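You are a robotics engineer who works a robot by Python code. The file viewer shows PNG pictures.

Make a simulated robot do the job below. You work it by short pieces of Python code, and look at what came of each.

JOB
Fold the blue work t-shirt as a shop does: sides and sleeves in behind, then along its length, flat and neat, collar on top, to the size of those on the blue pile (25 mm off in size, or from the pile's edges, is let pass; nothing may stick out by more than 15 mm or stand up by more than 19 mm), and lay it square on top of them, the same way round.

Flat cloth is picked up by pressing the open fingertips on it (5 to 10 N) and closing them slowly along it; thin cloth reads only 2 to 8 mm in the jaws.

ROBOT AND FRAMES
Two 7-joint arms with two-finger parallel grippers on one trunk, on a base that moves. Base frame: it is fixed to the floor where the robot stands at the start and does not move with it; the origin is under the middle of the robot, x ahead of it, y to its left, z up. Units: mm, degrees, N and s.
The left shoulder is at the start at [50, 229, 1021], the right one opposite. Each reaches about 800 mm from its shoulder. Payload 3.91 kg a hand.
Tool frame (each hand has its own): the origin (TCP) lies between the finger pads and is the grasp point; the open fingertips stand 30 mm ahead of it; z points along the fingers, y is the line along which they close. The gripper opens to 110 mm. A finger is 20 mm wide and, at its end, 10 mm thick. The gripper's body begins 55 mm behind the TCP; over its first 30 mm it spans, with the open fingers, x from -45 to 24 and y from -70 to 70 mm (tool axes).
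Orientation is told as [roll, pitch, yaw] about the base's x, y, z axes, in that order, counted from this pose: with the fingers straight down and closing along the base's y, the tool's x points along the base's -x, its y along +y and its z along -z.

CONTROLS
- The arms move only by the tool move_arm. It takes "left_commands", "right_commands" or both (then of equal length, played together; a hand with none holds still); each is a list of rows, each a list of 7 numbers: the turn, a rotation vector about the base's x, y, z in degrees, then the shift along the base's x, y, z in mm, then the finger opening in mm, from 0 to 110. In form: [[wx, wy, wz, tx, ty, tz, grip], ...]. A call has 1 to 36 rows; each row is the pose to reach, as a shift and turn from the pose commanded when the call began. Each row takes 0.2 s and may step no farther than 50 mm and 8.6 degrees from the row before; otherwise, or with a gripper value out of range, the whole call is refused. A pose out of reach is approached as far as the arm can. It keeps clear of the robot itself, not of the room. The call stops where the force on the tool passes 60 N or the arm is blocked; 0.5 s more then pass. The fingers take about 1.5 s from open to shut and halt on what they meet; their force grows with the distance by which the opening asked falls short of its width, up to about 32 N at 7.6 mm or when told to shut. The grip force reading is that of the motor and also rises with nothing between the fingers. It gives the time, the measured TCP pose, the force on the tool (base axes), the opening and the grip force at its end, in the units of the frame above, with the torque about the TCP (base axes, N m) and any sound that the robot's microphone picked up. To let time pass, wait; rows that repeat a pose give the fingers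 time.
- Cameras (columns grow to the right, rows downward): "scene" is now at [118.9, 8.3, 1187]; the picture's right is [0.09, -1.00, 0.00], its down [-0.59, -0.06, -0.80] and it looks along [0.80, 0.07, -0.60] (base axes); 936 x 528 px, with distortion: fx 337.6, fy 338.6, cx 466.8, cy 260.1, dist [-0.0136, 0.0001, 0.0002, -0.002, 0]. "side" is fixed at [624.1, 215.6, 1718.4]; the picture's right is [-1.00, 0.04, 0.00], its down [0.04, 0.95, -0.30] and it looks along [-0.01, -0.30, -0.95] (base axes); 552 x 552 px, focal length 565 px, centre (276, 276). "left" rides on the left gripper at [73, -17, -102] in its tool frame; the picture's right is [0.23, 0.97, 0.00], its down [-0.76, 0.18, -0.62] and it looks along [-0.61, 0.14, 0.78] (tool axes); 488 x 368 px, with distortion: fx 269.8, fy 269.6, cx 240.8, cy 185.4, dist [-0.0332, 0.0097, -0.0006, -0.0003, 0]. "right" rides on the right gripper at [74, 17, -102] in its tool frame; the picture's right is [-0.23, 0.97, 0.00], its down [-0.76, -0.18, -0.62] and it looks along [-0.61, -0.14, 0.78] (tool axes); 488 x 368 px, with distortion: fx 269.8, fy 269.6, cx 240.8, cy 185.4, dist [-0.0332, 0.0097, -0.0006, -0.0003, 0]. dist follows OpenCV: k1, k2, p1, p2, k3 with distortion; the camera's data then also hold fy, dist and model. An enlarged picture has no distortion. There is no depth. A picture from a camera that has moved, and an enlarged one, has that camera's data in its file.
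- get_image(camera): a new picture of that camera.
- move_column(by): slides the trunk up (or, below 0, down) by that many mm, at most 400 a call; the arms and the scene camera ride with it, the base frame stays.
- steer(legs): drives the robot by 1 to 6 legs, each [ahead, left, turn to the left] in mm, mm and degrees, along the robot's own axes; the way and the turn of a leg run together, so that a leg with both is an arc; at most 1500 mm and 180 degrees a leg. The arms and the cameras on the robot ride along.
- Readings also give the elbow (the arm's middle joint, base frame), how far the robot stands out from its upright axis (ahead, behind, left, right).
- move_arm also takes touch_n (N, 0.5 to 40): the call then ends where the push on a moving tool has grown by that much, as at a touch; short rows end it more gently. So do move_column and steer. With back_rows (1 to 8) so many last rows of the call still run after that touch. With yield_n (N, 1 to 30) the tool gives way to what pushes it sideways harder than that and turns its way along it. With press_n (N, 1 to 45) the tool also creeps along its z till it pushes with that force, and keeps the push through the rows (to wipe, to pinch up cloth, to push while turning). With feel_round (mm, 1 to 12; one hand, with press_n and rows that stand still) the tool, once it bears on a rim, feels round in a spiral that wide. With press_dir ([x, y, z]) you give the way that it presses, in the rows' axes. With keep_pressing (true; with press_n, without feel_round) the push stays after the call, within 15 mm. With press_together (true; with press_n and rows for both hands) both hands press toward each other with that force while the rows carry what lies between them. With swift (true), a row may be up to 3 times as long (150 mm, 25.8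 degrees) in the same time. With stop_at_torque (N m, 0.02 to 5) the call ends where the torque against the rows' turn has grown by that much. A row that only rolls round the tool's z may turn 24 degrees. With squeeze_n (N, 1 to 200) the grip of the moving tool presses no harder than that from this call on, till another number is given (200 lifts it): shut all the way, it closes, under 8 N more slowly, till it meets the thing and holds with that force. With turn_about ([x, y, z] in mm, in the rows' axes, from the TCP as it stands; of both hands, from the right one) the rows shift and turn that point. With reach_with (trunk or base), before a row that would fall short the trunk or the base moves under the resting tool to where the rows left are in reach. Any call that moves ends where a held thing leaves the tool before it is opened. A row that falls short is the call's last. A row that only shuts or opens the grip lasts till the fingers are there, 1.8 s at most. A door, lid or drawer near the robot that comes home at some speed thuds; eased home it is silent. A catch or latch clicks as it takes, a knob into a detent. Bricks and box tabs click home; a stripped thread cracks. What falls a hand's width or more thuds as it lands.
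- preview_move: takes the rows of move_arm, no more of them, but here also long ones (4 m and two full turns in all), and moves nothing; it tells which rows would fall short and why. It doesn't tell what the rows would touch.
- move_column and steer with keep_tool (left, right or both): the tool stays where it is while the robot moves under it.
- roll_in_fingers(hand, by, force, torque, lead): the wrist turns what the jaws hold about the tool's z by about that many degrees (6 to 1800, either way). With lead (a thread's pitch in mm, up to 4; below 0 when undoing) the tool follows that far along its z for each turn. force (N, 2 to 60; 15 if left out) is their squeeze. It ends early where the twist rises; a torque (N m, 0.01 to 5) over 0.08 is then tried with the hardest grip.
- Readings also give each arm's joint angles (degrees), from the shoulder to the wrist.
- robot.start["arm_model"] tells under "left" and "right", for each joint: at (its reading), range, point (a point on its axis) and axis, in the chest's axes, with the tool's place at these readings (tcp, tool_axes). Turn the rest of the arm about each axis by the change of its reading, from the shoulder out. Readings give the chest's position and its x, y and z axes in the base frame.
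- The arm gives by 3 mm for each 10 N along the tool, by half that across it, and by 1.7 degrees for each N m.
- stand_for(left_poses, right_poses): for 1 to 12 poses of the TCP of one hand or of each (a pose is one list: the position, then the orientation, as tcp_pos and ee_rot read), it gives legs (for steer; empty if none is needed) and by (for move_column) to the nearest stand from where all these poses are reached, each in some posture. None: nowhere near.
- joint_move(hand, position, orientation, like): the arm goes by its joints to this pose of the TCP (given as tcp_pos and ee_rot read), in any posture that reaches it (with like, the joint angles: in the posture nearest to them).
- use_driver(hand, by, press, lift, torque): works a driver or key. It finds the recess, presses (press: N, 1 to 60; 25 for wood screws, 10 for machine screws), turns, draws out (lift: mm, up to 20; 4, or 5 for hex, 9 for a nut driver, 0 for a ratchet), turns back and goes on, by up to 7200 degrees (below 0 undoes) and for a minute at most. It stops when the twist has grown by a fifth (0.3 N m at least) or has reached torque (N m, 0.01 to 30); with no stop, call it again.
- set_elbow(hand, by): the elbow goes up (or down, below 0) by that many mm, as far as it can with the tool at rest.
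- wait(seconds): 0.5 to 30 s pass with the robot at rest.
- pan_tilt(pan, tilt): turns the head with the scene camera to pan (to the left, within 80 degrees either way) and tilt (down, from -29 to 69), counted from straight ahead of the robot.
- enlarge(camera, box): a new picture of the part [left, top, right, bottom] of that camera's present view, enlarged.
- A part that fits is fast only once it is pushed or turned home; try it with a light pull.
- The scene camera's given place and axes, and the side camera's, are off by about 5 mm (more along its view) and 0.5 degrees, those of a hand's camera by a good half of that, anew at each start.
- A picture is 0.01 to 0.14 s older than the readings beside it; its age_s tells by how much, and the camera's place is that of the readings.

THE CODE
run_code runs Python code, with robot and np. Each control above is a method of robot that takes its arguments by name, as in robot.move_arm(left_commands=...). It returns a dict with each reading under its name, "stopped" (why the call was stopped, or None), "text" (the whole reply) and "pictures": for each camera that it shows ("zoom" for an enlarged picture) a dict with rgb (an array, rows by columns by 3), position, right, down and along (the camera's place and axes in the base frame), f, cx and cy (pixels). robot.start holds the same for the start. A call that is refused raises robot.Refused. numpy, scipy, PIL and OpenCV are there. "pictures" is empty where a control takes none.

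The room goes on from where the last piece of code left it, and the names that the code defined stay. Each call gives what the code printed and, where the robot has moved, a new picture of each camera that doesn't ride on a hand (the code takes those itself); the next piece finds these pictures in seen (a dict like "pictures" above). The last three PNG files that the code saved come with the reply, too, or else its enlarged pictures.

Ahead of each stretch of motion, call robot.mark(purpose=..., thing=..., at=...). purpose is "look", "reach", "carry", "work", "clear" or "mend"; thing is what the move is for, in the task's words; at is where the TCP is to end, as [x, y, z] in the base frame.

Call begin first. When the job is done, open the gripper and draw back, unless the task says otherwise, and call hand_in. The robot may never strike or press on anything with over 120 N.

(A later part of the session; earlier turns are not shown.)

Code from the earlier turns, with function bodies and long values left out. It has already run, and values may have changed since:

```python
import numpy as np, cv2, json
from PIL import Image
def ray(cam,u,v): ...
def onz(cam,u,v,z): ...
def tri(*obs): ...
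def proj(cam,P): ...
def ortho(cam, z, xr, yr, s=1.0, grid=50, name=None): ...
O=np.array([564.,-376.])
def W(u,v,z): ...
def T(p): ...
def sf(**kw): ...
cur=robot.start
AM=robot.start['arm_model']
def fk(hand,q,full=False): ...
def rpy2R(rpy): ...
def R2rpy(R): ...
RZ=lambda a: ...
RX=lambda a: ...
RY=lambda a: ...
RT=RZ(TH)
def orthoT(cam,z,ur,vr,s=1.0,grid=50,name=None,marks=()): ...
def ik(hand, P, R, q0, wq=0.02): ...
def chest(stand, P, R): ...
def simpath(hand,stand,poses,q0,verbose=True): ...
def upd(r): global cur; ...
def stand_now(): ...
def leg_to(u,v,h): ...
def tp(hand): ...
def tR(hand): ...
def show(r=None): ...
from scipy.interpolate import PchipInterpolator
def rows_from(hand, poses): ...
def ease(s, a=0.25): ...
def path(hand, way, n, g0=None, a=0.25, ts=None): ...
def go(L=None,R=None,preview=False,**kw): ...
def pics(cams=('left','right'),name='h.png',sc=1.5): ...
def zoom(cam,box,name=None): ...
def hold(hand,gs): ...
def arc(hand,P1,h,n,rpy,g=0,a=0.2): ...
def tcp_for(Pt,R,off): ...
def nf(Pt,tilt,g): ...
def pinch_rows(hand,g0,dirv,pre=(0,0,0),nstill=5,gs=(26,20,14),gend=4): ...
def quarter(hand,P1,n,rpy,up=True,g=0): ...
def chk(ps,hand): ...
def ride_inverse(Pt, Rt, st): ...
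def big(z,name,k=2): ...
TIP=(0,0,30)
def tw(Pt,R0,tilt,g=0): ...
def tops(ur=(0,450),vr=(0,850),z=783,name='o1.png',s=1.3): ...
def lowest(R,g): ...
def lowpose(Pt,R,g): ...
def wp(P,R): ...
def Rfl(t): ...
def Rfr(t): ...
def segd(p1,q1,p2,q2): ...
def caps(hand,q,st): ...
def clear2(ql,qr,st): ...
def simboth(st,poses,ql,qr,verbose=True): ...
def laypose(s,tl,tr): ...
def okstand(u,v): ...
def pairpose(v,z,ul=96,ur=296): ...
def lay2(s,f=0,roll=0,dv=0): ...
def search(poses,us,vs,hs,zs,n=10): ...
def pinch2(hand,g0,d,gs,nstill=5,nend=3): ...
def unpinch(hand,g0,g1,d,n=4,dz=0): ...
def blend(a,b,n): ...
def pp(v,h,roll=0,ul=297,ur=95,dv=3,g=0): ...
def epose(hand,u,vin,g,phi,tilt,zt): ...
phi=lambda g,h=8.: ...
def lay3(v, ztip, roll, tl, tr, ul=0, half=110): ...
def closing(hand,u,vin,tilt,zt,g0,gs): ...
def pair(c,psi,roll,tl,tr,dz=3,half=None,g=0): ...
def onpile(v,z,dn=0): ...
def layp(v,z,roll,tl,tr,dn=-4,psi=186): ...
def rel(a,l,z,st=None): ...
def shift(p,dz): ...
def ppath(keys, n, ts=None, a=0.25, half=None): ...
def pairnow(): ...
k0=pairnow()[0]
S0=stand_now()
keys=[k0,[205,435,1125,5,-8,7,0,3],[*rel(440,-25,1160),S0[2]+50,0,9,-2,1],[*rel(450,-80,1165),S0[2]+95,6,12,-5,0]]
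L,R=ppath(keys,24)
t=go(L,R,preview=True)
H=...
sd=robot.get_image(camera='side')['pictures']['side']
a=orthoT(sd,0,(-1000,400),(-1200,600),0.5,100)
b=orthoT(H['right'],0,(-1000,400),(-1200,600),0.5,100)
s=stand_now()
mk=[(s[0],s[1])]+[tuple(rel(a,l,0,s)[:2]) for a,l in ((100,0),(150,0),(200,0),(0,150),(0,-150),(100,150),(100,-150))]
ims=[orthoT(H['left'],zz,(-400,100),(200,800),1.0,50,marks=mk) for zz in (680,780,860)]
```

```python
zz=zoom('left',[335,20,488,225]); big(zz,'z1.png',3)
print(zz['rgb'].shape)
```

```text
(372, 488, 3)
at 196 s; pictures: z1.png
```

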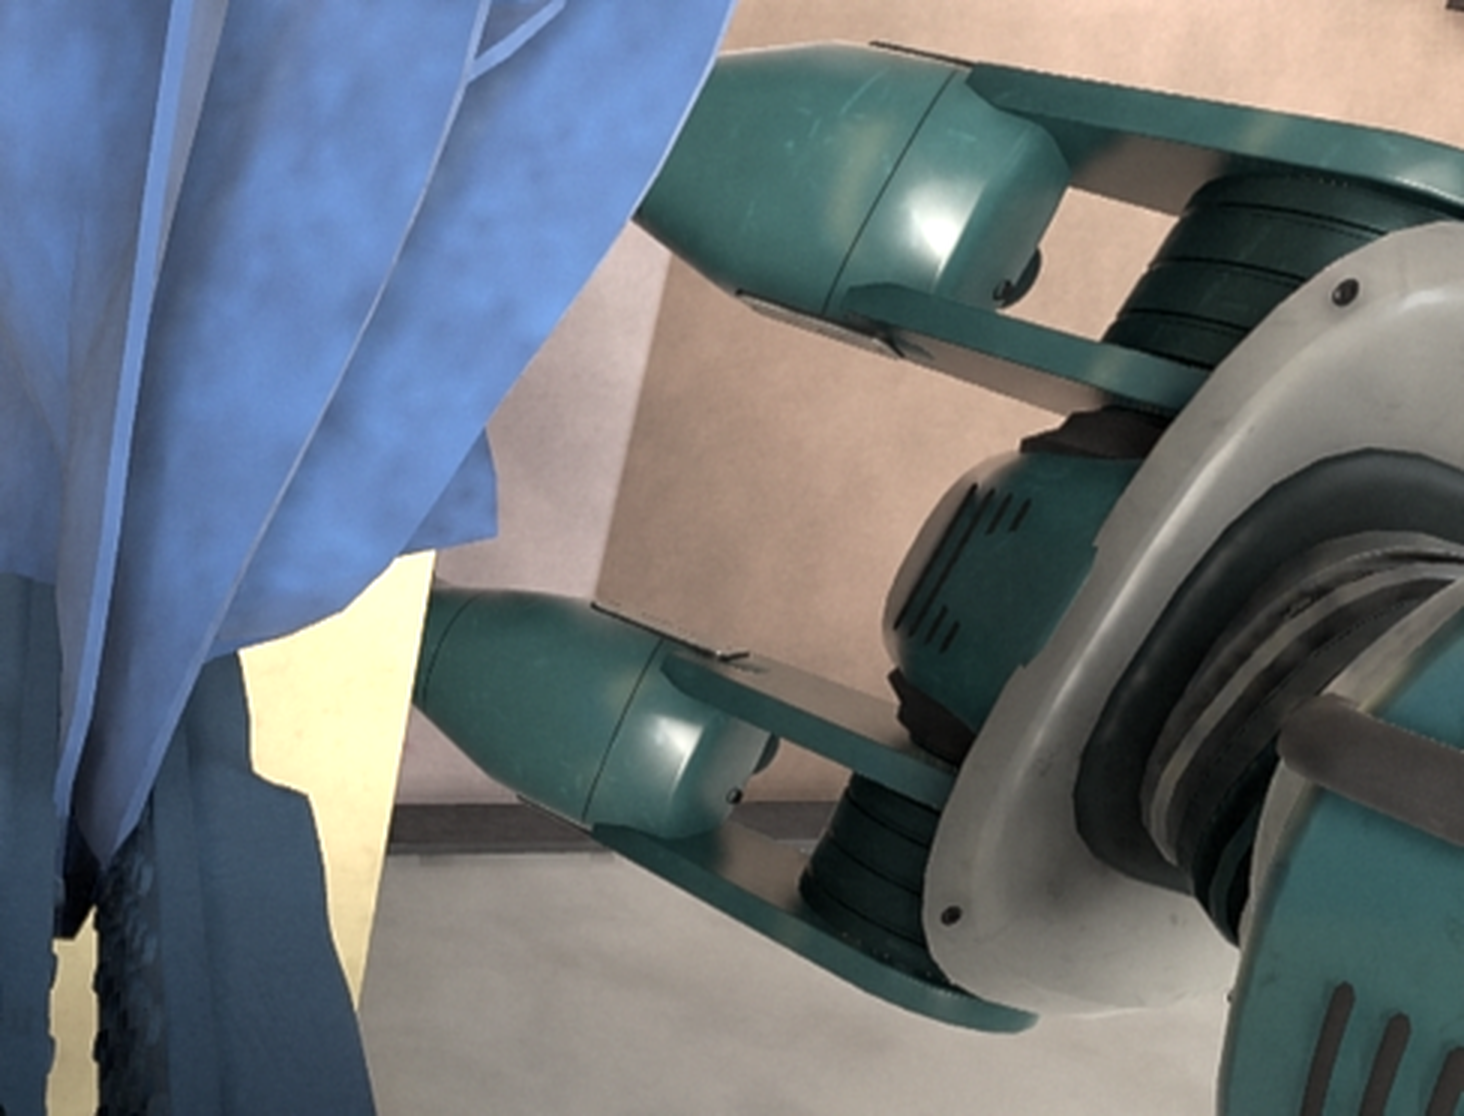

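```python
cp=np.array(cur['chest position']); CA=np.array(cur['chest axes'])
def toch(o,r): 
    return CA@(o-[cp[0],cp[1],0]),CA@r
def sym(pl,pr):
    o1,r1=toch(*ray(zz,pl[0]/3,pl[1]/3)); o2,r2=toch(*ray(zz,pr[0]/3,pr[1]/3)); m=np.array([1,-1,1.]); o2=o2*m; r2=r2*m
    A=np.zeros((3,3));b=np.zeros(3)
    for o,r in ((o1,r1),(o2,r2)):
        r=r/np.linalg.norm(r); M=np.eye(3)-np.outer(r,r);A+=M;b+=M@o
    p=np.linalg.solve(A,b); return p.round(),round(np.linalg.norm(np.cross(p-o1,r1/np.linalg.norm(r1))),1)
print('cam',toch(np.array(zz['position']),np.zeros(3))[0].round())
for n,pl,pr in (('plate bolt',(951,914),(1345,292)),('inner bracket tip',(667,660),(848,290)),('outer bracket tip',(595,830),(970,68)),('side plate tip inner',(593,606),(738,292)),('vent',(897,630),(975,487)),('ring outer',(583,822),(955,68))):
    print(n,sym(pl,pr))
```

```text
cam [ 475.  -14. 1308.]
plate bolt (array([ 80., 100., 934.]), np.float64(0.1))
inner bracket tip (array([ 81.,  81., 723.]), np.float64(0.6))
outer bracket tip (array([103., 155., 765.]), np.float64(1.2))
side plate tip inner (array([145.,  64., 753.]), np.float64(0.3))
vent (array([111.,  25., 881.]), np.float64(0.3))
ring outer (array([105., 155., 758.]), np.float64(0.4))
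at 196 s; pictures: none, as the robot has not moved
```

```python
zs=zoom('side',[330,260,470,400]); big(zs,'z1.png',2); print(zs['rgb'].shape)
```

```text
(552, 552, 3)
at 199 s; pictures: z1.png
```

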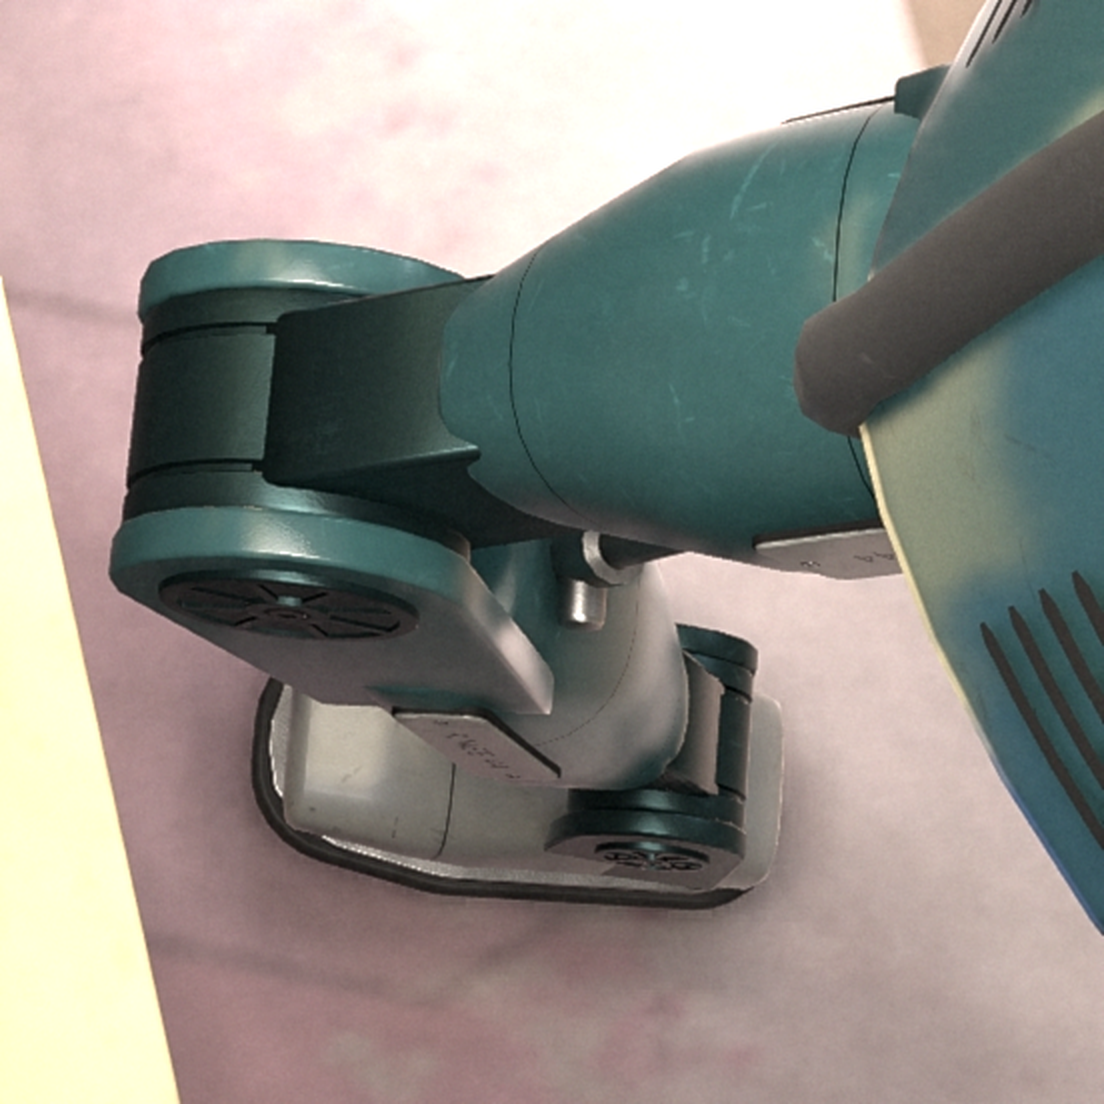

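```python
for n,ps_,pl in (('inner plate tip',(754,543),(738,292)),('outer bracket tip',(897,80),(970,68)),('outer plate tip',(783,122),(870,43)),('ring outer',(880,105),(955,68))):
    p,e=tri((zs,ps_[0]/2,ps_[1]/2),(zz,pl[0]/3,pl[1]/3)); print(n,toch(p,np.zeros(3))[0].round(),e)
```

```text
inner plate tip [ 52. -83. 603.] [6.2, 6.2]
outer bracket tip [  28. -190.  657.] [6.9, 6.9]
outer plate tip [  40. -199.  594.] [6.5, 6.5]
ring outer [  29. -189.  646.] [5.0, 5.0]
at 199 s; pictures: none, as the robot has not moved
```

```python
k=pairnow()[0]; print(np.round(k,1))
for ST2 in ((-25,-210,40),(-25,-200,38),(-30,-205,42)):
    ps=[layp(-250,1160,42,16,-9),layp(-275,1125,45,16,-9),layp(-150,985,30,16,-9),layp(-15,835,15,16,-9),layp(60,835,0,16,-9)]
    lay=[[(*ride_inverse(p[i][0],p[i][1],ST2),0) for i in (0,1)] for p in ps]
    print(ST2); t=go([s[0] for s in lay],[s[1] for s in lay],preview=True)
# front view of the hanging packet in its own plane
zf=zoom('scene',[230,90,590,360])
def plane_view(cam,c,psi,off,ar,zr,s=2,name=None):
    n=RZ(psi)@[1,0,0]; m=RZ(psi)@[0,1,0]
    A,Z=np.meshgrid(np.arange(ar[1],ar[0],-1/s),np.arange(zr[1],zr[0],-1/s))
    P=np.array([c[0],c[1],0])+A[...,None]*n+off*m+Z[...,None]*np.array([0,0,1.])
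    Pw=P@RT.T+np.array([O[0],O[1],0]); uv=np.nan_to_num(proj(cam,Pw),nan=-10).astype(np.float32)
    im=np.ascontiguousarray(cv2.remap(cam['rgb'],uv[...,0],uv[...,1],cv2.INTER_CUBIC)); im=np.clip(im*1.5,0,255).astype(np.uint8)
    for a in range(-150,151,50):
        x=int((ar[1]-a)*s); cv2.line(im,(x,0),(x,im.shape[0]),(255,0,0),1); cv2.putText(im,str(a),(x+2,12),0,0.4,(255,255,0),1)
    for z_ in range(800,1250,50):
        y=int((zr[1]-z_)*s); cv2.line(im,(0,y),(im.shape[1],y),(255,0,0),1); cv2.putText(im,str(z_),(2,y-2),0,0.4,(255,255,0),1)
    if name: Image.fromarray(im).save(name)
    return im
im=plane_view(zf,k[:3],k[3],15,(-190,190),(820,1240),2,'o1.png')
```

```text
[ 193.8  302.5 1165.8   80.6    6.    12.    -5.1   -0.2]
(-25, -210, 40)
right hand would fall short: row 5 (row 5: the arm is stretched; short by 20.0 mm and 4.0 degrees; the last pose is in reach with the trunk moved by -50.0 mm; with reach_with the robot looks for a place from which the rows are in reach)
(-25, -200, 38)
right hand would fall short: row 5 (row 5: the arm is stretched; short by 24.0 mm and 5.0 degrees; the last pose is in reach with the trunk moved by -50.0 mm; with reach_with the robot looks for a place from which the rows are in reach)
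(-30, -205, 42)
left hand would fall short: row 1, 2 (row 1: the arm would meet the robot's body; short by 8.0 mm and 1.0 degrees; another posture of the arm reaches the last pose; with reach_with the robot looks for a place from which the rows are in reach)
at 201 s; pictures: scene, side, o1.png
```

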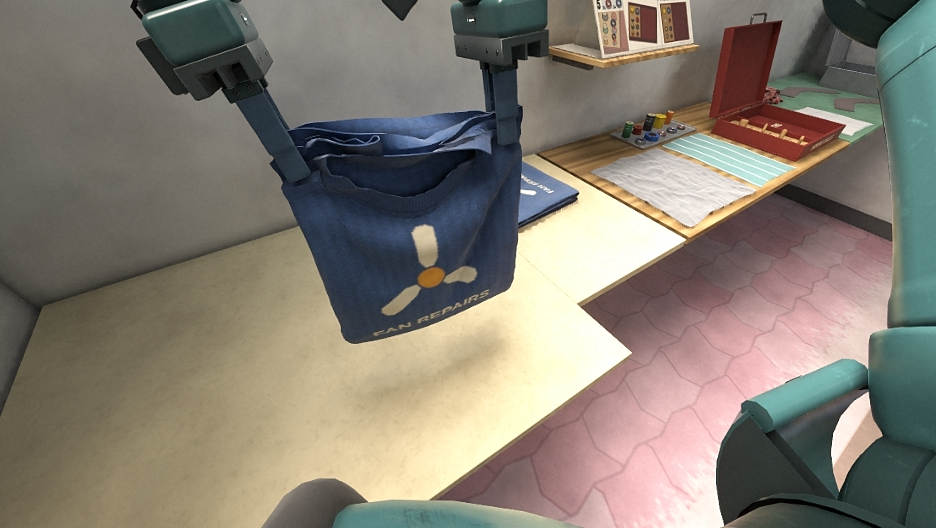

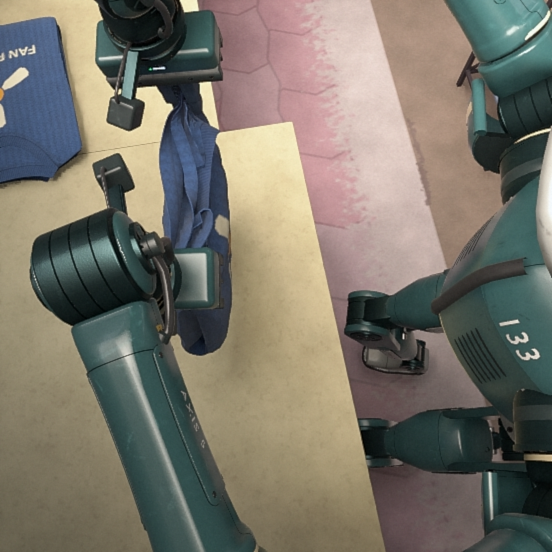

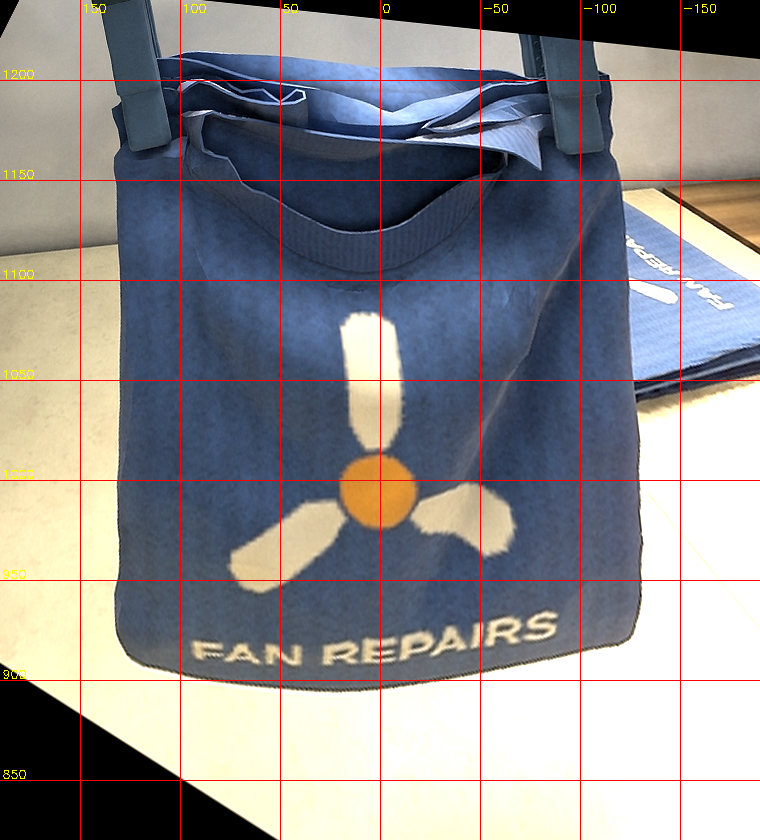

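```python
def legs_via(pts):
    s=list(stand_now()[:3]); out=[]
    for u,v,h in pts:
        dh=h-s[2]; d=RZ(-(s[2]+dh/2))@np.array([u-s[0],v-s[1],0]); a=np.radians(dh); k=1 if abs(a)<1e-6 else (a/2)/np.sin(a/2)
        out.append([float(round(d[0]*k,1)),float(round(d[1]*k,1)),float(round(dh,1))]); s=[u,v,h]
    return out
ST2=(-27,-212,40)
legs=legs_via([(-205,-110,18),ST2]); print(legs)
s=stand_now(); end=RZ(ST2[2]-s[2])@(tp('left')-[s[0],s[1],0])+[ST2[0],ST2[1],0]
robot.mark(purpose='carry',thing='folded blue work t-shirt',at=[float(x) for x in W(*end)])
r=upd(robot.steer(legs=legs)); show(); print(r['stopped'], [l for l in r['text'].split('\n') if 'sound' in l or 'bump' in l])
H=pics()
```

```text
[[-1.7, -610.2, 32.4], [106.9, -176.6, 22.0]]
t 212.8 stopped stopped in leg 2: the robot was blocked (the scanner: something stands in the base's way); the commanded pose is now the measured one stand [ -42.1 -195.7   38.4 1161.6]
left tcp [ 280.   106.8 1194.9] rpy [  5.9  12.  134.7] F [-0.2 -0.5 -0.8] open 6.3 gf 26.0 elb [  -1.  254. 1293.] q [116.  22. -87.  82. -57.  96. -19.]
right tcp [ 432.5  -52.7 1195.5] rpy [ -5.9  -4.8 -46. ] F [-0.3  0.3 -0.6] open 7.8 gf 28.7 elb [ 397. -322. 1331.] q [ 129.   31. -109.   82.  -57.  106.  -48.]
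stopped in leg 2: the robot was blocked (the scanner: something stands in the base's way); the commanded pose is now the measured one []
at 213 s; pictures: scene, side, h.png
```

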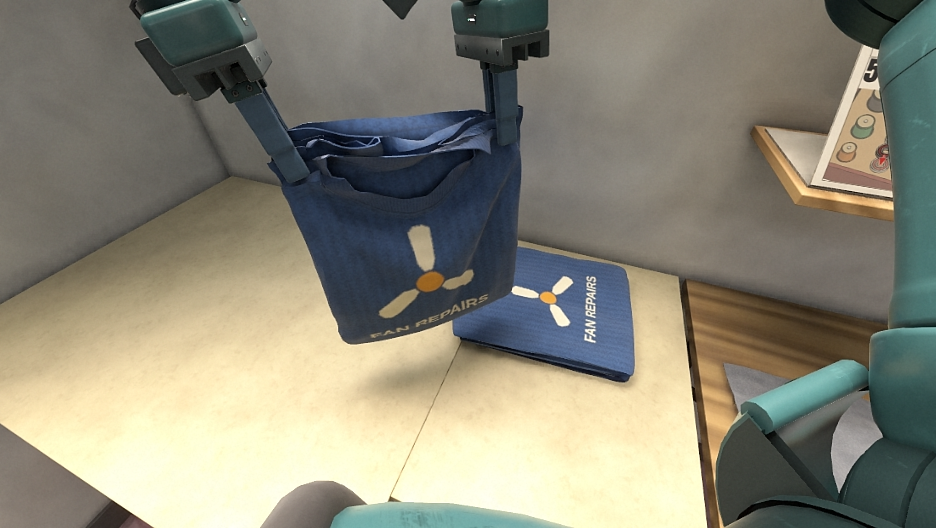

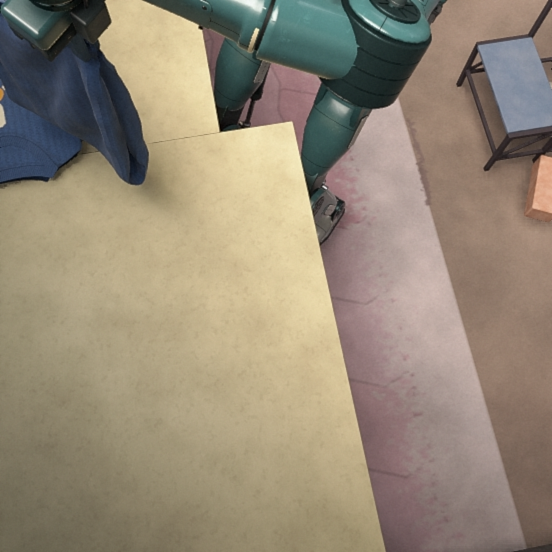

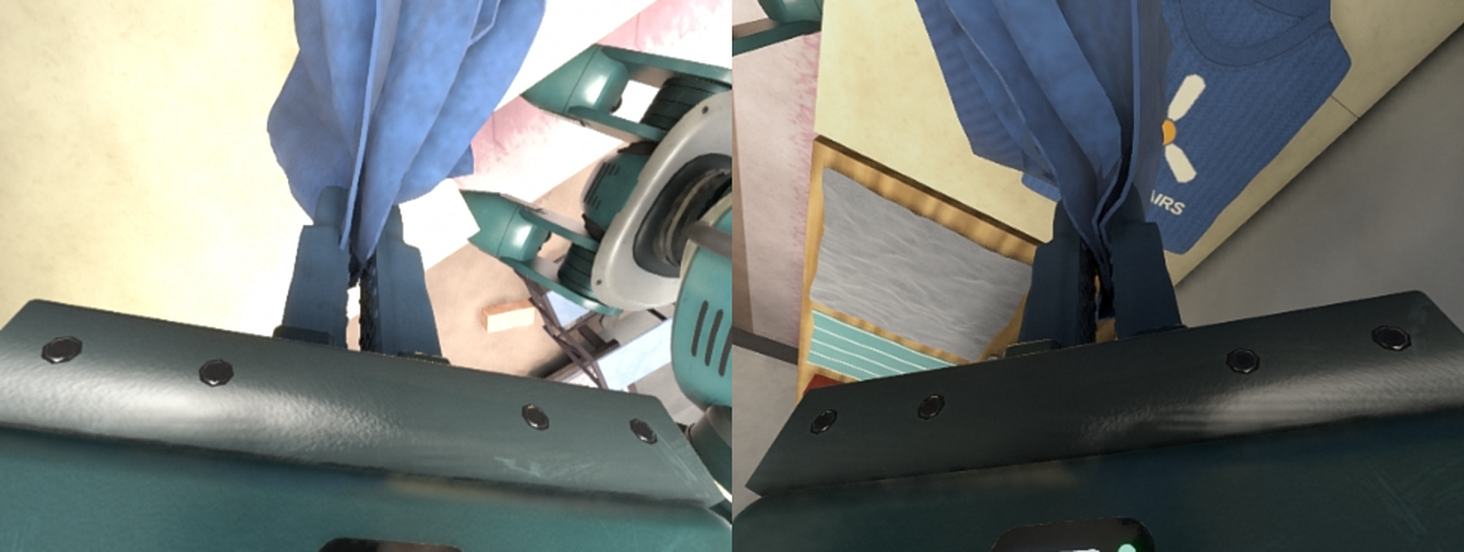

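```python
zl=zoom('left',[190,90,310,220]); zp=zoom('scene',[420,210,690,400])
big(zl,'zl.png',2)
a=orthoT(zp,815,(330,760),(-380,100),1.7,50); b=orthoT(H['right'],815,(330,760),(-380,100),1.7,50)
Image.fromarray(np.clip(np.hstack([a,b])*1.2,0,255).astype(np.uint8)).save('o1.png')
S1=stand_now()
for tl,tr,dzt in ((16,-9,0),(16,-9,40),(19,-12,40),(19,-12,70)):
    ps=[layp(-265,1130-dzt,42,tl,tr),layp(-275,1090,45,tl,tr),layp(-150,965,30,tl,tr),layp(-15,835,15,tl,tr),layp(55,835,0,tl,tr)]
    lay=[[(p[i][0]+[0,0,dzt],p[i][1],0) for i in (0,1)] for p in ps]
    print(tl,tr,dzt); t=go([s[0] for s in lay],[s[1] for s in lay],preview=True)
```

```text
16 -9 0
left hand would fall short: row 1, 2 (row 1: joint 2 at its end (1 is at the shoulder); short by 11.0 mm and 2.0 degrees; another posture of the arm reaches the last pose; with reach_with the robot looks for a place from which the rows are in reach)
right hand would fall short: row 4, 5 (row 4: the arm is stretched; short by 10.0 mm and 1.0 degrees; no clear posture reaches the last pose from here; it does with the base 100.0 mm ahead and 0.0 to the left; it does with the tool turned by [26.0, -15.0, 3.0] degrees about the base axes; with reach_with the robot looks for a place from which the rows are in reach)
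16 -9 40
left hand would fall short: row 1, 2 (row 1: joint 2 at its end (1 is at the shoulder); short by 11.0 mm and 2.0 degrees; another posture of the arm reaches the last pose; with reach_with the robot looks for a place from which the rows are in reach)
right hand would fall short: row 5 (row 5: the arm is stretched; short by 39.0 mm and 10.0 degrees; no clear posture reaches the last pose from here; it does with the base 100.0 mm ahead and 0.0 to the left; it does with the tool turned by [26.0, -15.0, 3.0] degrees about the base axes; with reach_with the robot looks for a place from which the rows are in reach)
19 -12 40
left hand would fall short: row 1, 2 (row 1: joint 2 at its end (1 is at the shoulder); short by 5.0 mm and 1.0 degrees; another posture of the arm reaches the last pose; with reach_with the robot looks for a place from which the rows are in reach)
19 -12 70
left hand would fall short: row 1, 2 (row 1: joint 2 at its end (1 is at the shoulder); short by 5.0 mm and 1.0 degrees; another posture of the arm reaches the last pose; with reach_with the robot looks for a place from which the rows are in reach)
at 213 s; pictures: scene, side, zl.png, o1.png
```

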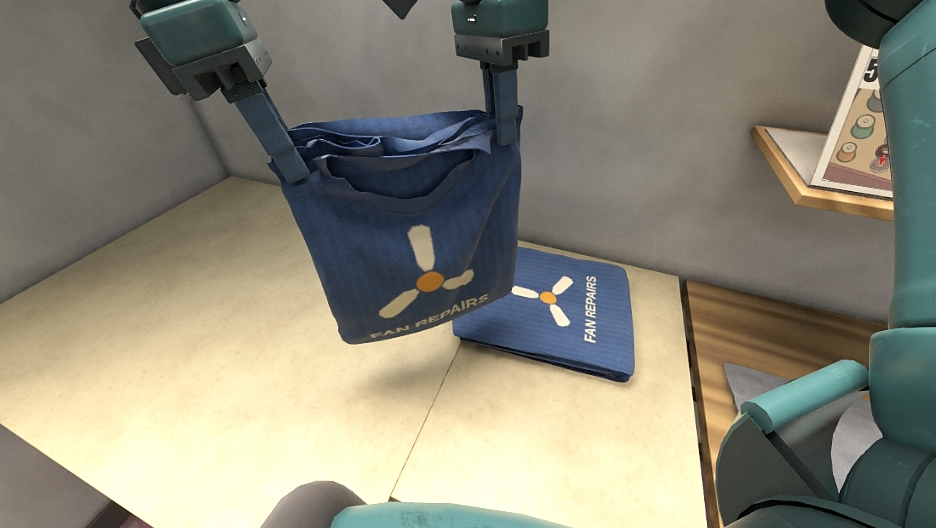

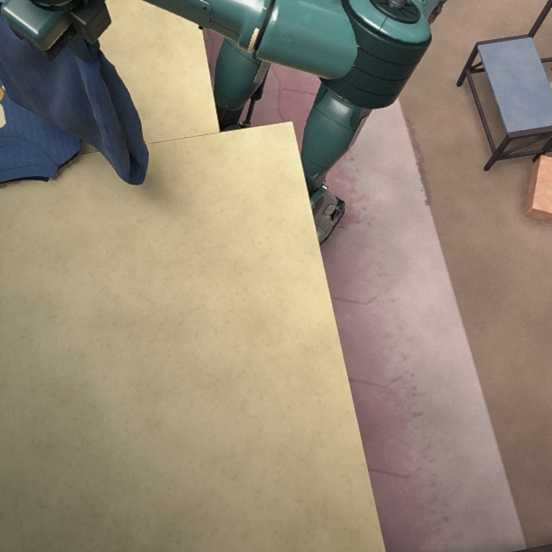

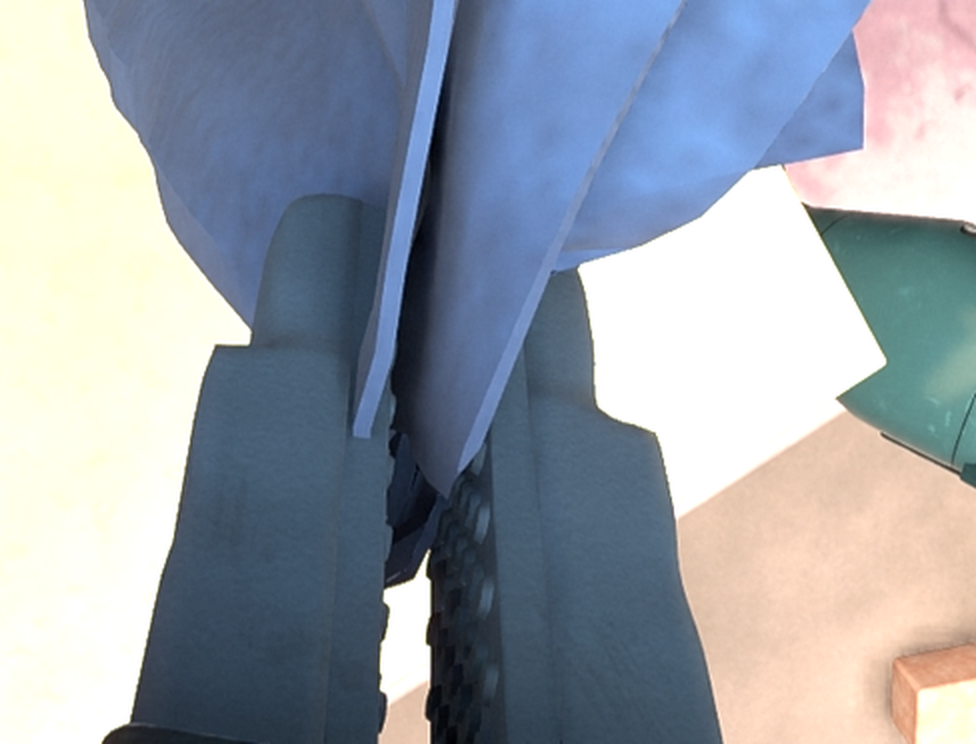

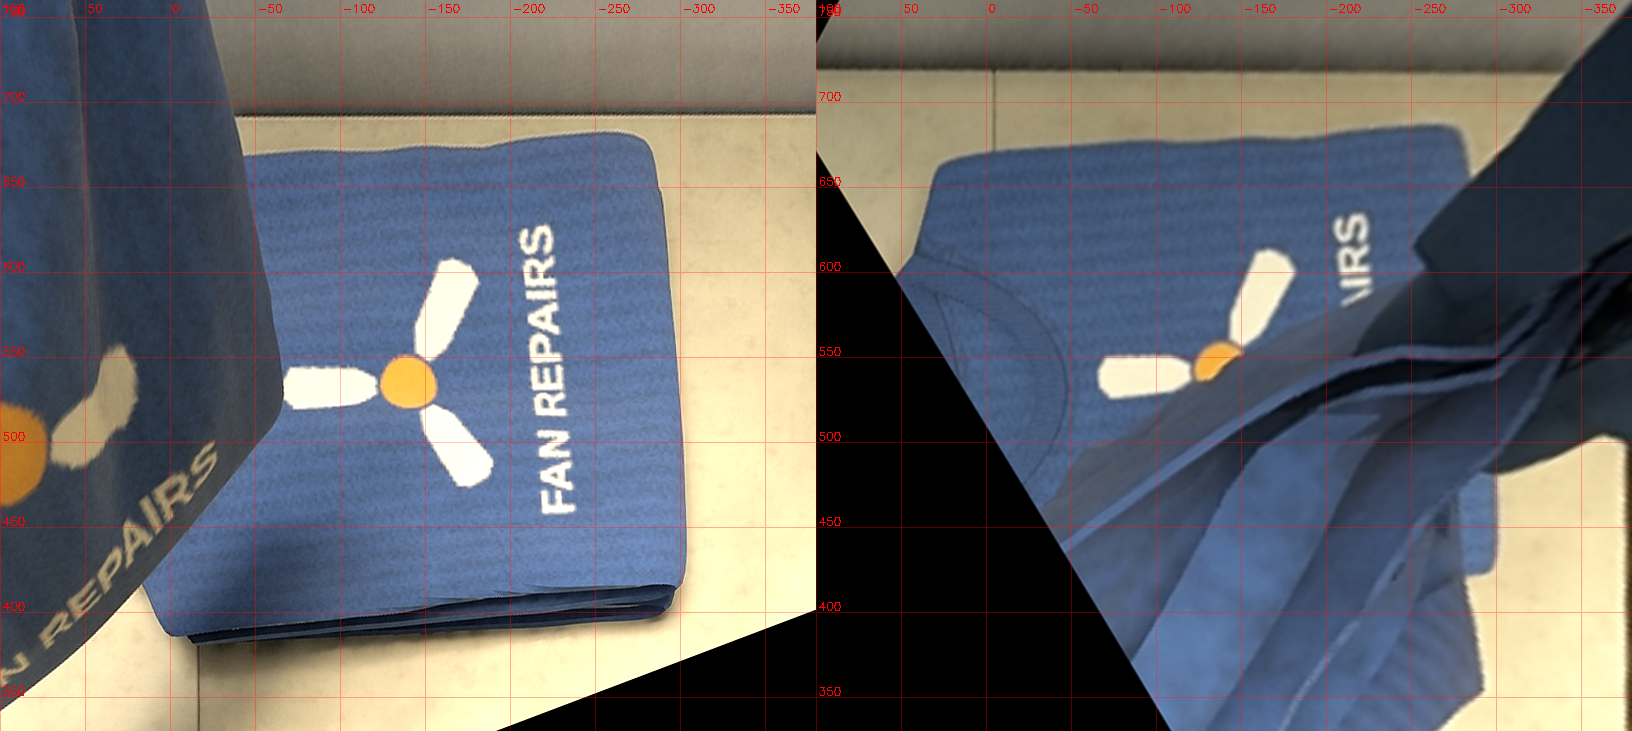

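```python
a_=np.radians(4.7); AX=np.array([-np.sin(a_),np.cos(a_),0]); NN=np.array([np.cos(a_),np.sin(a_),0]); PC=np.array([531.5,0,0])
k0,hf=pairnow(); print(np.round(k0,1),hf)
DN=-5; PSI=185.2
def key(v,z,roll,tl,tr,dn=None,psi=None,dz=0): return [*onpile(v,z,DN if dn is None else dn),PSI if psi is None else psi,roll,tl,tr,dz]
for v,roll,tl,tr in ((-265,45,19,-11),(-265,52,19,-11),(-262,50,17,-9),(-268,55,17,-9)):
    keys=[k0,[470,-125,1155,162,25,(12+tl)/2,(tr-5)/2,0],key(v,1130,roll,tl,tr)]
    L,R=ppath(keys,20,half=hf); print(v,roll,tl,tr,chk(L,'left'),chk(R,'right'))
    L2,R2=ppath([keys[-1],key(-150,965+45,33,tl,tr),key(-15,835+45,15,tl,tr),key(50,835+45,0,tl,tr)],14,half=hf)
    t=go(L+L2,R+R2,preview=True)
```

```text
[ 357.1   21.8 1165.7  133.7    5.9   12.    -4.8    0.1] 108.48833269628757
-265 45 19 -11 (np.float64(27.4), np.float64(4.6)) (np.float64(22.1), np.float64(4.5))
every row is in reach
-265 52 19 -11 (np.float64(27.9), np.float64(4.9)) (np.float64(23.9), np.float64(4.9))
every row is in reach
-262 50 17 -9 (np.float64(27.3), np.float64(4.7)) (np.float64(23.5), np.float64(4.7))
every row is in reach
-268 55 17 -9 (np.float64(29.0), np.float64(5.0)) (np.float64(24.7), np.float64(5.0))
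every row is in reach
at 213 s; pictures: scene, side
```

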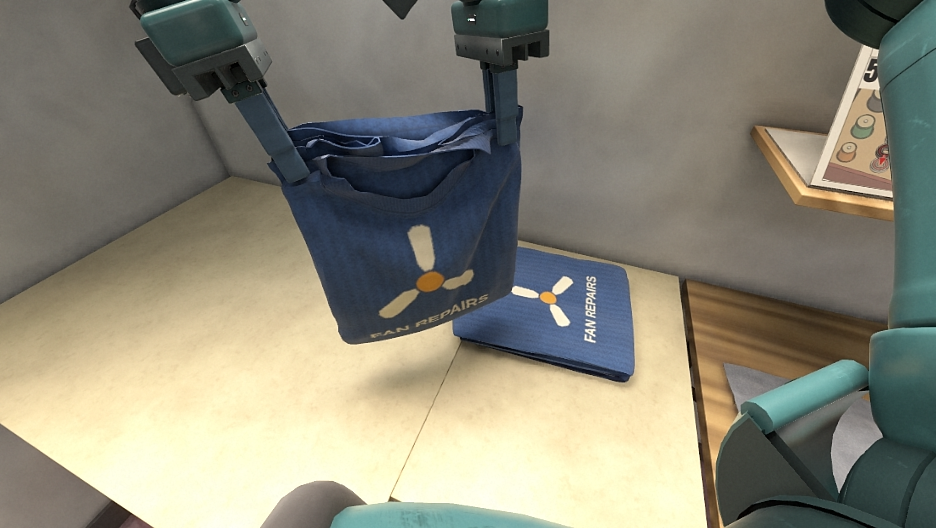

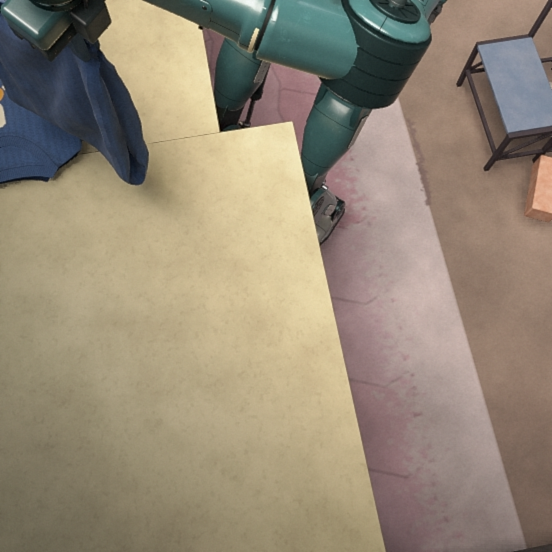

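```python
TLp,TRp=17,-9
keys=[k0,[470,-125,1155,162,26,(12+TLp)/2,(TRp-5)/2,0],key(-262,1130,49,TLp,TRp)]
L,R=ppath(keys,22,half=hf,a=0.35)
o=simboth(stand_now(),[((l[0],l[1]),(r[0],r[1])) for l,r in list(zip(L,R))[1::4]],cur['left_joint angles'],cur['right_joint angles'],verbose=False)
print(o[2:],caps('right',o[1],stand_now())['fore'][0].round())
t=go(L,R,preview=True)
if 'every row' in t and o[3]>10:
    robot.mark(purpose='carry',thing='folded blue work t-shirt',at=[float(x) for x in W(*L[-1][0])])
    go(L,R); H=pics()
```

```text
(np.float64(0.016082469847318724), 23) [ 408. -314. 1314.]
every row is in reach
t 217.4 stopped None stand [ -42.1 -195.7   38.4 1161.6]
left tcp [ 429.3 -251.5 1148.6] rpy [  50.2   11.1 -162. ] F [-0.1  0.1 -0.2] open 6.3 gf 26.6 elb [ 139.   83. 1256.] q [109. -20. -91.  64. -51.  43.  50.]
right tcp [ 649.8 -230.9 1149. ] rpy [-49.4  -6.   11.8] F [-0.7  0.  -0.5] open 7.8 gf 28.5 elb [ 413. -319. 1303.] q [ 125.   32. -140.   62.  -92.  110. -141.]
["left joints allow a turn about the tool's z of: [230.0, -90.0]", "right joints allow a turn about the tool's z of: [310.0, -30.0]", 'stops so far: 1']
at 217 s; pictures: scene, side, h.png
```

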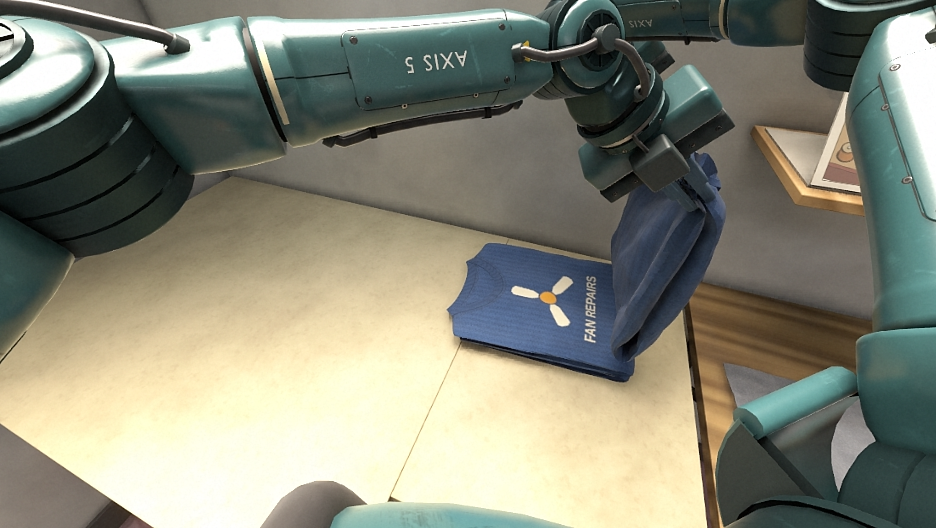

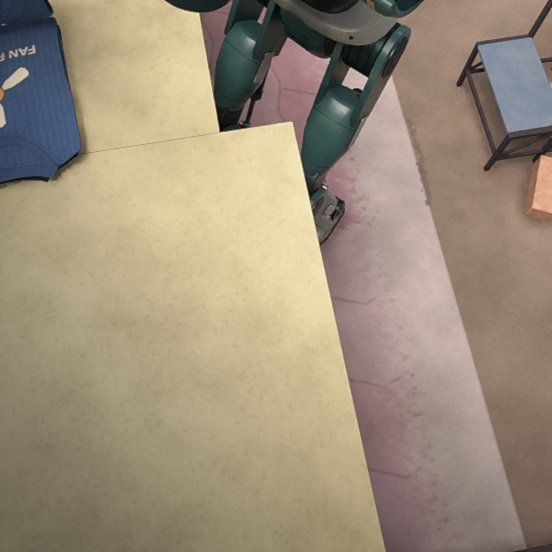

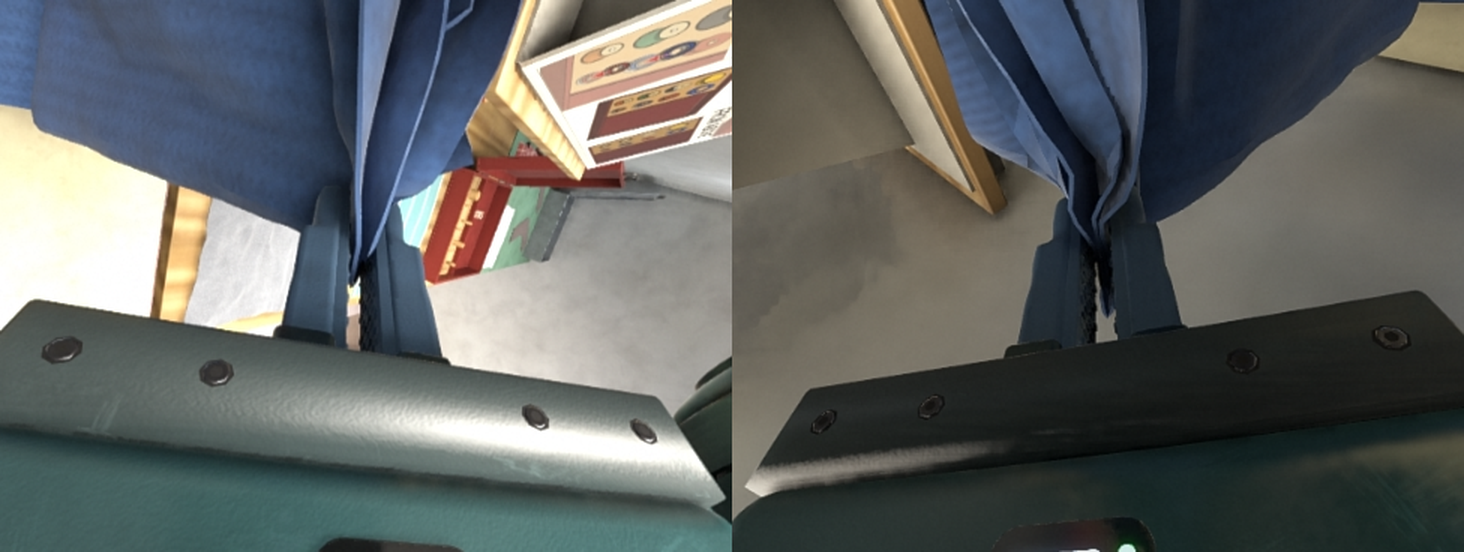

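```python
za=zoom('scene',[540,220,740,400]); zb=zoom('left',[0,0,130,110]); zc=zoom('side',[0,0,90,90]); zd=zoom('right',[370,0,488,90])
Image.fromarray(np.clip(za['rgb']*1.3,0,255).astype(np.uint8)).save('z1.png')
im=np.hstack([cv2.resize(x['rgb'],(488,372)) if x is not zc else cv2.resize(x['rgb'],(372,372)) for x in (zb,zd,zc)])
Image.fromarray(np.clip(im*1.3,0,255).astype(np.uint8)).save('z2.png'); print(zb['rgb'].shape,zd['rgb'].shape)
```

```text
(372, 488, 3) (372, 488, 3)
at 220 s; pictures: z1.png, z2.png
```

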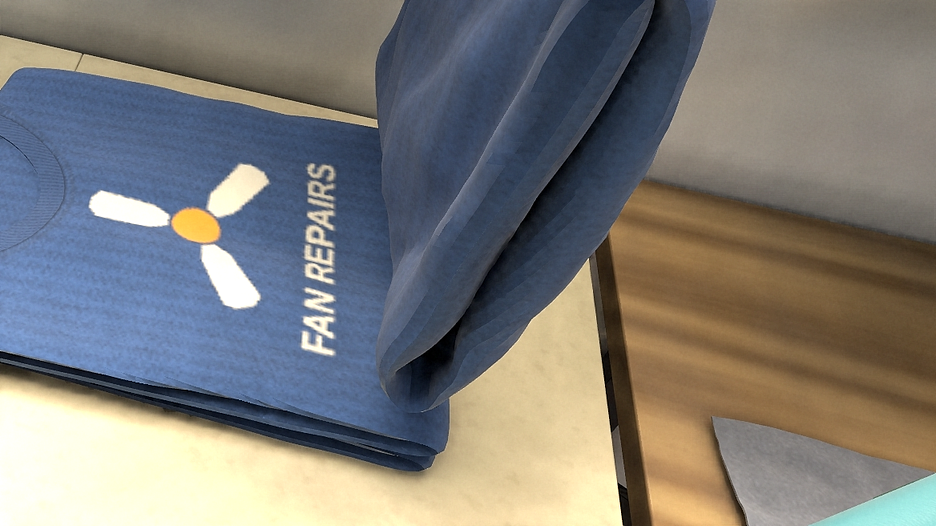

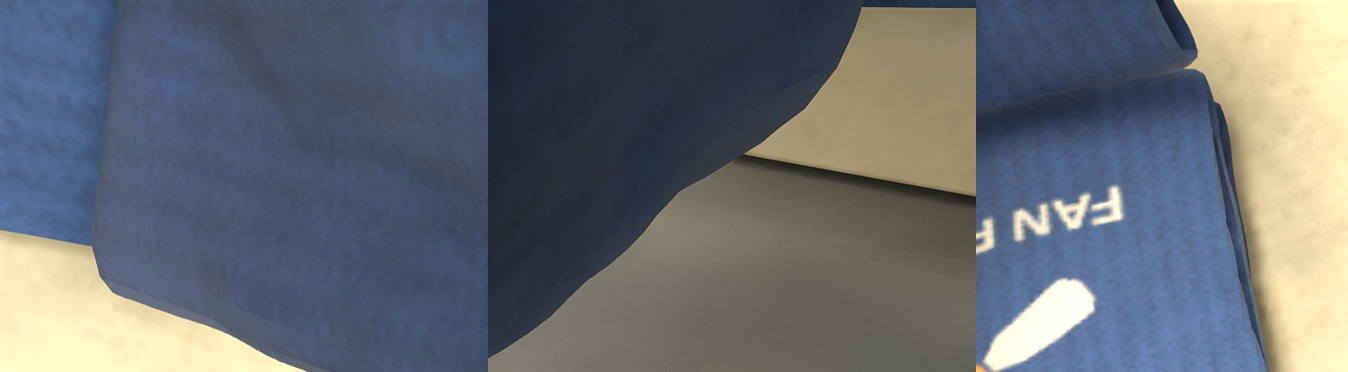

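```python
kk=552/372
def TT(*o):
    p,e=tri(*o); return T(p).round(),e
print('packet bottom  scene+side',TT((za,410,406),(zc,(1194-976)*kk,60*kk)))
print('packet bottom  scene+left',TT((za,385,385),(zb,103,279)))
print('pile corner    scene+side',TT((za,440,452),(zc,(1206-976)*kk,76*kk)))
for z_ in (835,845,855): print(z_,'left cam corner',T(onz(zb,103,279,z_)).round(),'edge',T(onz(zb,115,0,z_)).round(),'| right cam',T(onz(zd,352,68,z_)).round(),T(onz(zd,374,8,z_)).round(), '| scene',T(onz(za,410,406,z_)).round())
print('pile near edge in left cam',T(onz(zb,0,231,815)).round(),T(onz(zb,90,246,815)).round(),' far edge in right cam',T(onz(zd,376,8,812)).round(),T(onz(zd,486,8,812)).round())
print(np.round(pairnow()[0],1))
```

```text
packet bottom  scene+side (array([ 408., -272.,  859.]), [1.6, 1.6])
packet bottom  scene+left (array([ 420., -257.,  852.]), [2.3, 2.3])
pile corner    scene+side (array([ 414., -299.,  820.]), [2.5, 2.5])
835 left cam corner [ 418. -260.  835.] edge [ 502. -260.  835.] | right cam [ 695. -243.  835.] [ 682. -243.  835.] | scene [ 425. -277.  835.]
845 left cam corner [ 419. -257.  845.] edge [ 501. -257.  845.] | right cam [ 691. -240.  845.] [ 678. -241.  845.] | scene [ 417. -274.  845.]
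855 left cam corner [ 421. -254.  855.] edge [ 500. -254.  855.] | right cam [ 687. -238.  855.] [ 675. -238.  855.] | scene [ 409. -272.  855.]
pile near edge in left cam [ 425. -239.  815.] [ 426. -262.  815.]  far edge in right cam [ 690. -248.  812.] [ 688. -225.  812.]
[ 548.2 -262.5 1129.8  185.1   49.    16.9   -9.    -0.2]
at 220 s; pictures: none, as the robot has not moved
```

```python
print(AM['left']['range'],AM['right']['range'])
k0,hf=pairnow()
for v,z,roll,tl,tr in ((-292,1100,49,17,-9),(-292,1100,56,17,-9),(-292,1100,56,20,-11),(-290,1130,56,20,-11),(-288,1100,62,18,-10)):
    L,R=ppath([k0,key(v,z,roll,tl,tr,dn=-3)],6,half=hf)
    print(v,z,roll,tl,tr); t=go(L,R,preview=True)
```

```text
[[-66.0, 170.0], [-23.0, 147.0], [-147.0, 147.0], [2.0, 144.0], [-164.0, 164.0], [-115.0, 115.0], [-172.0, 172.0]] [[-66.0, 170.0], [-23.0, 147.0], [-147.0, 147.0], [2.0, 144.0], [-164.0, 164.0], [-115.0, 115.0], [-172.0, 172.0]]
-292 1100 49 17 -9
left hand would fall short: row 5, 6 (row 5: joint 2 at its end (1 is at the shoulder); short by 10.0 mm and 0.0 degrees; no clear posture reaches the last pose from here; it does with the base -71.0 mm ahead and -71.0 to the left; it does with the tool turned by [2.0, -10.0, 11.0] degrees about the base axes; with reach_with the robot looks for a place from which the rows are in reach)
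-292 1100 56 17 -9
every row is in reach
-292 1100 56 20 -11
every row is in reach
-290 1130 56 20 -11
every row is in reach
-288 1100 62 18 -10
every row is in reach
at 221 s; pictures: scene, side
```

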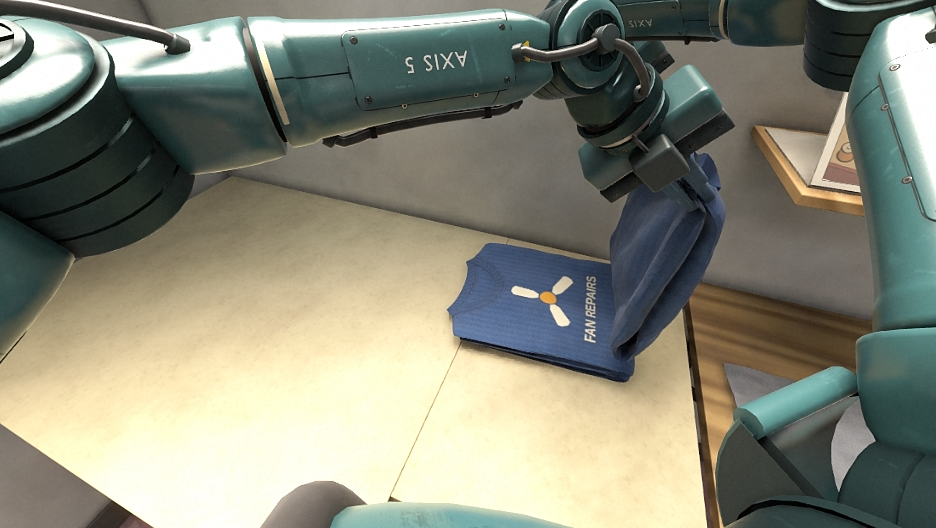

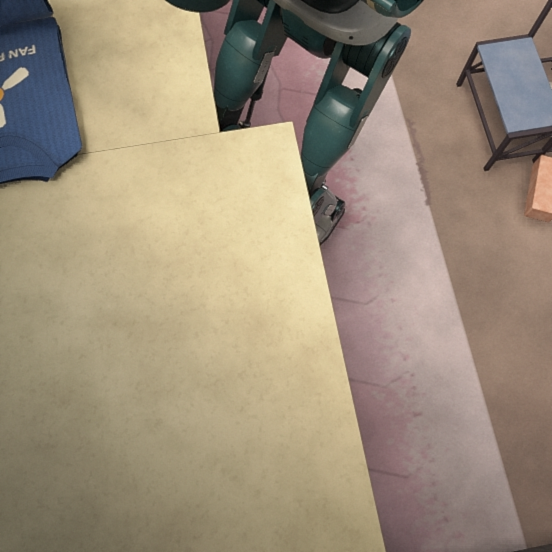

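```python
DN=-3
L,R=ppath([k0,key(-290,1128,56,18,-10)],6,half=hf,a=0.4)
t=go(L,R,preview=True)
if 'every row' in t:
    robot.mark(purpose='carry',thing='folded blue work t-shirt',at=[float(x) for x in W(*(L[-1][0]-[0,0,42]))])
    go(L,R)
    r=upd(robot.move_column(by=-42)); show(); print(np.round(pairnow()[0],1))
    za=zoom('scene',[540,200,760,400]); zc=zoom('side',[0,0,110,110]); H=pics()
    Image.fromarray(np.clip(np.hstack([za['rgb'],cv2.resize(zc['rgb'],(za['rgb'].shape[0],)*2)])*1.3,0,255).astype(np.uint8)).save('z1.png')
```

```text
every row is in reach
t 223.1 stopped None stand [ -42.1 -195.7   38.4 1161.6]
left tcp [ 432.8 -277.4 1143.9] rpy [  57.6    9.8 -159.6] F [ 0.   0.2 -0.1] open 6.3 gf 26.1 elb [ 146.   78. 1237.] q [106. -22. -91.  65. -51.  35.  51.]
right tcp [ 652.9 -256.  1144.9] rpy [-56.4  -5.4  13.5] F [-0.6 -0.1 -0.6] open 7.8 gf 28.5 elb [ 414. -329. 1303.] q [ 126.   34. -143.   66.  -96.  110. -142.]
["left joints allow a turn about the tool's z of: [230.0, -80.0]", "right joints allow a turn about the tool's z of: [310.0, -30.0]", 'stops so far: 1']
t 224.2 stopped None stand [ -42.1 -195.7   38.4 1120.6]
left tcp [ 433.  -277.6 1103.3] rpy [  57.6    9.8 -159.7] F [-0.  -0.2 -0.2] open 6.3 gf 25.9 elb [ 146.   77. 1199.] q [106. -22. -92.  65. -49.  35.  50.]
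right tcp [ 652.3 -256.3 1103.1] rpy [-56.4  -5.4  13.6] F [-0.6 -0.  -0.4] open 7.8 gf 28.1 elb [ 414. -329. 1262.] q [ 126.   34. -143.   66.  -96.  110. -142.]
[ 552.  -290.3 1087.5  185.4   56.2   17.8   -9.8   -0.9]
at 224 s; pictures: scene, side, h.png, z1.png
```

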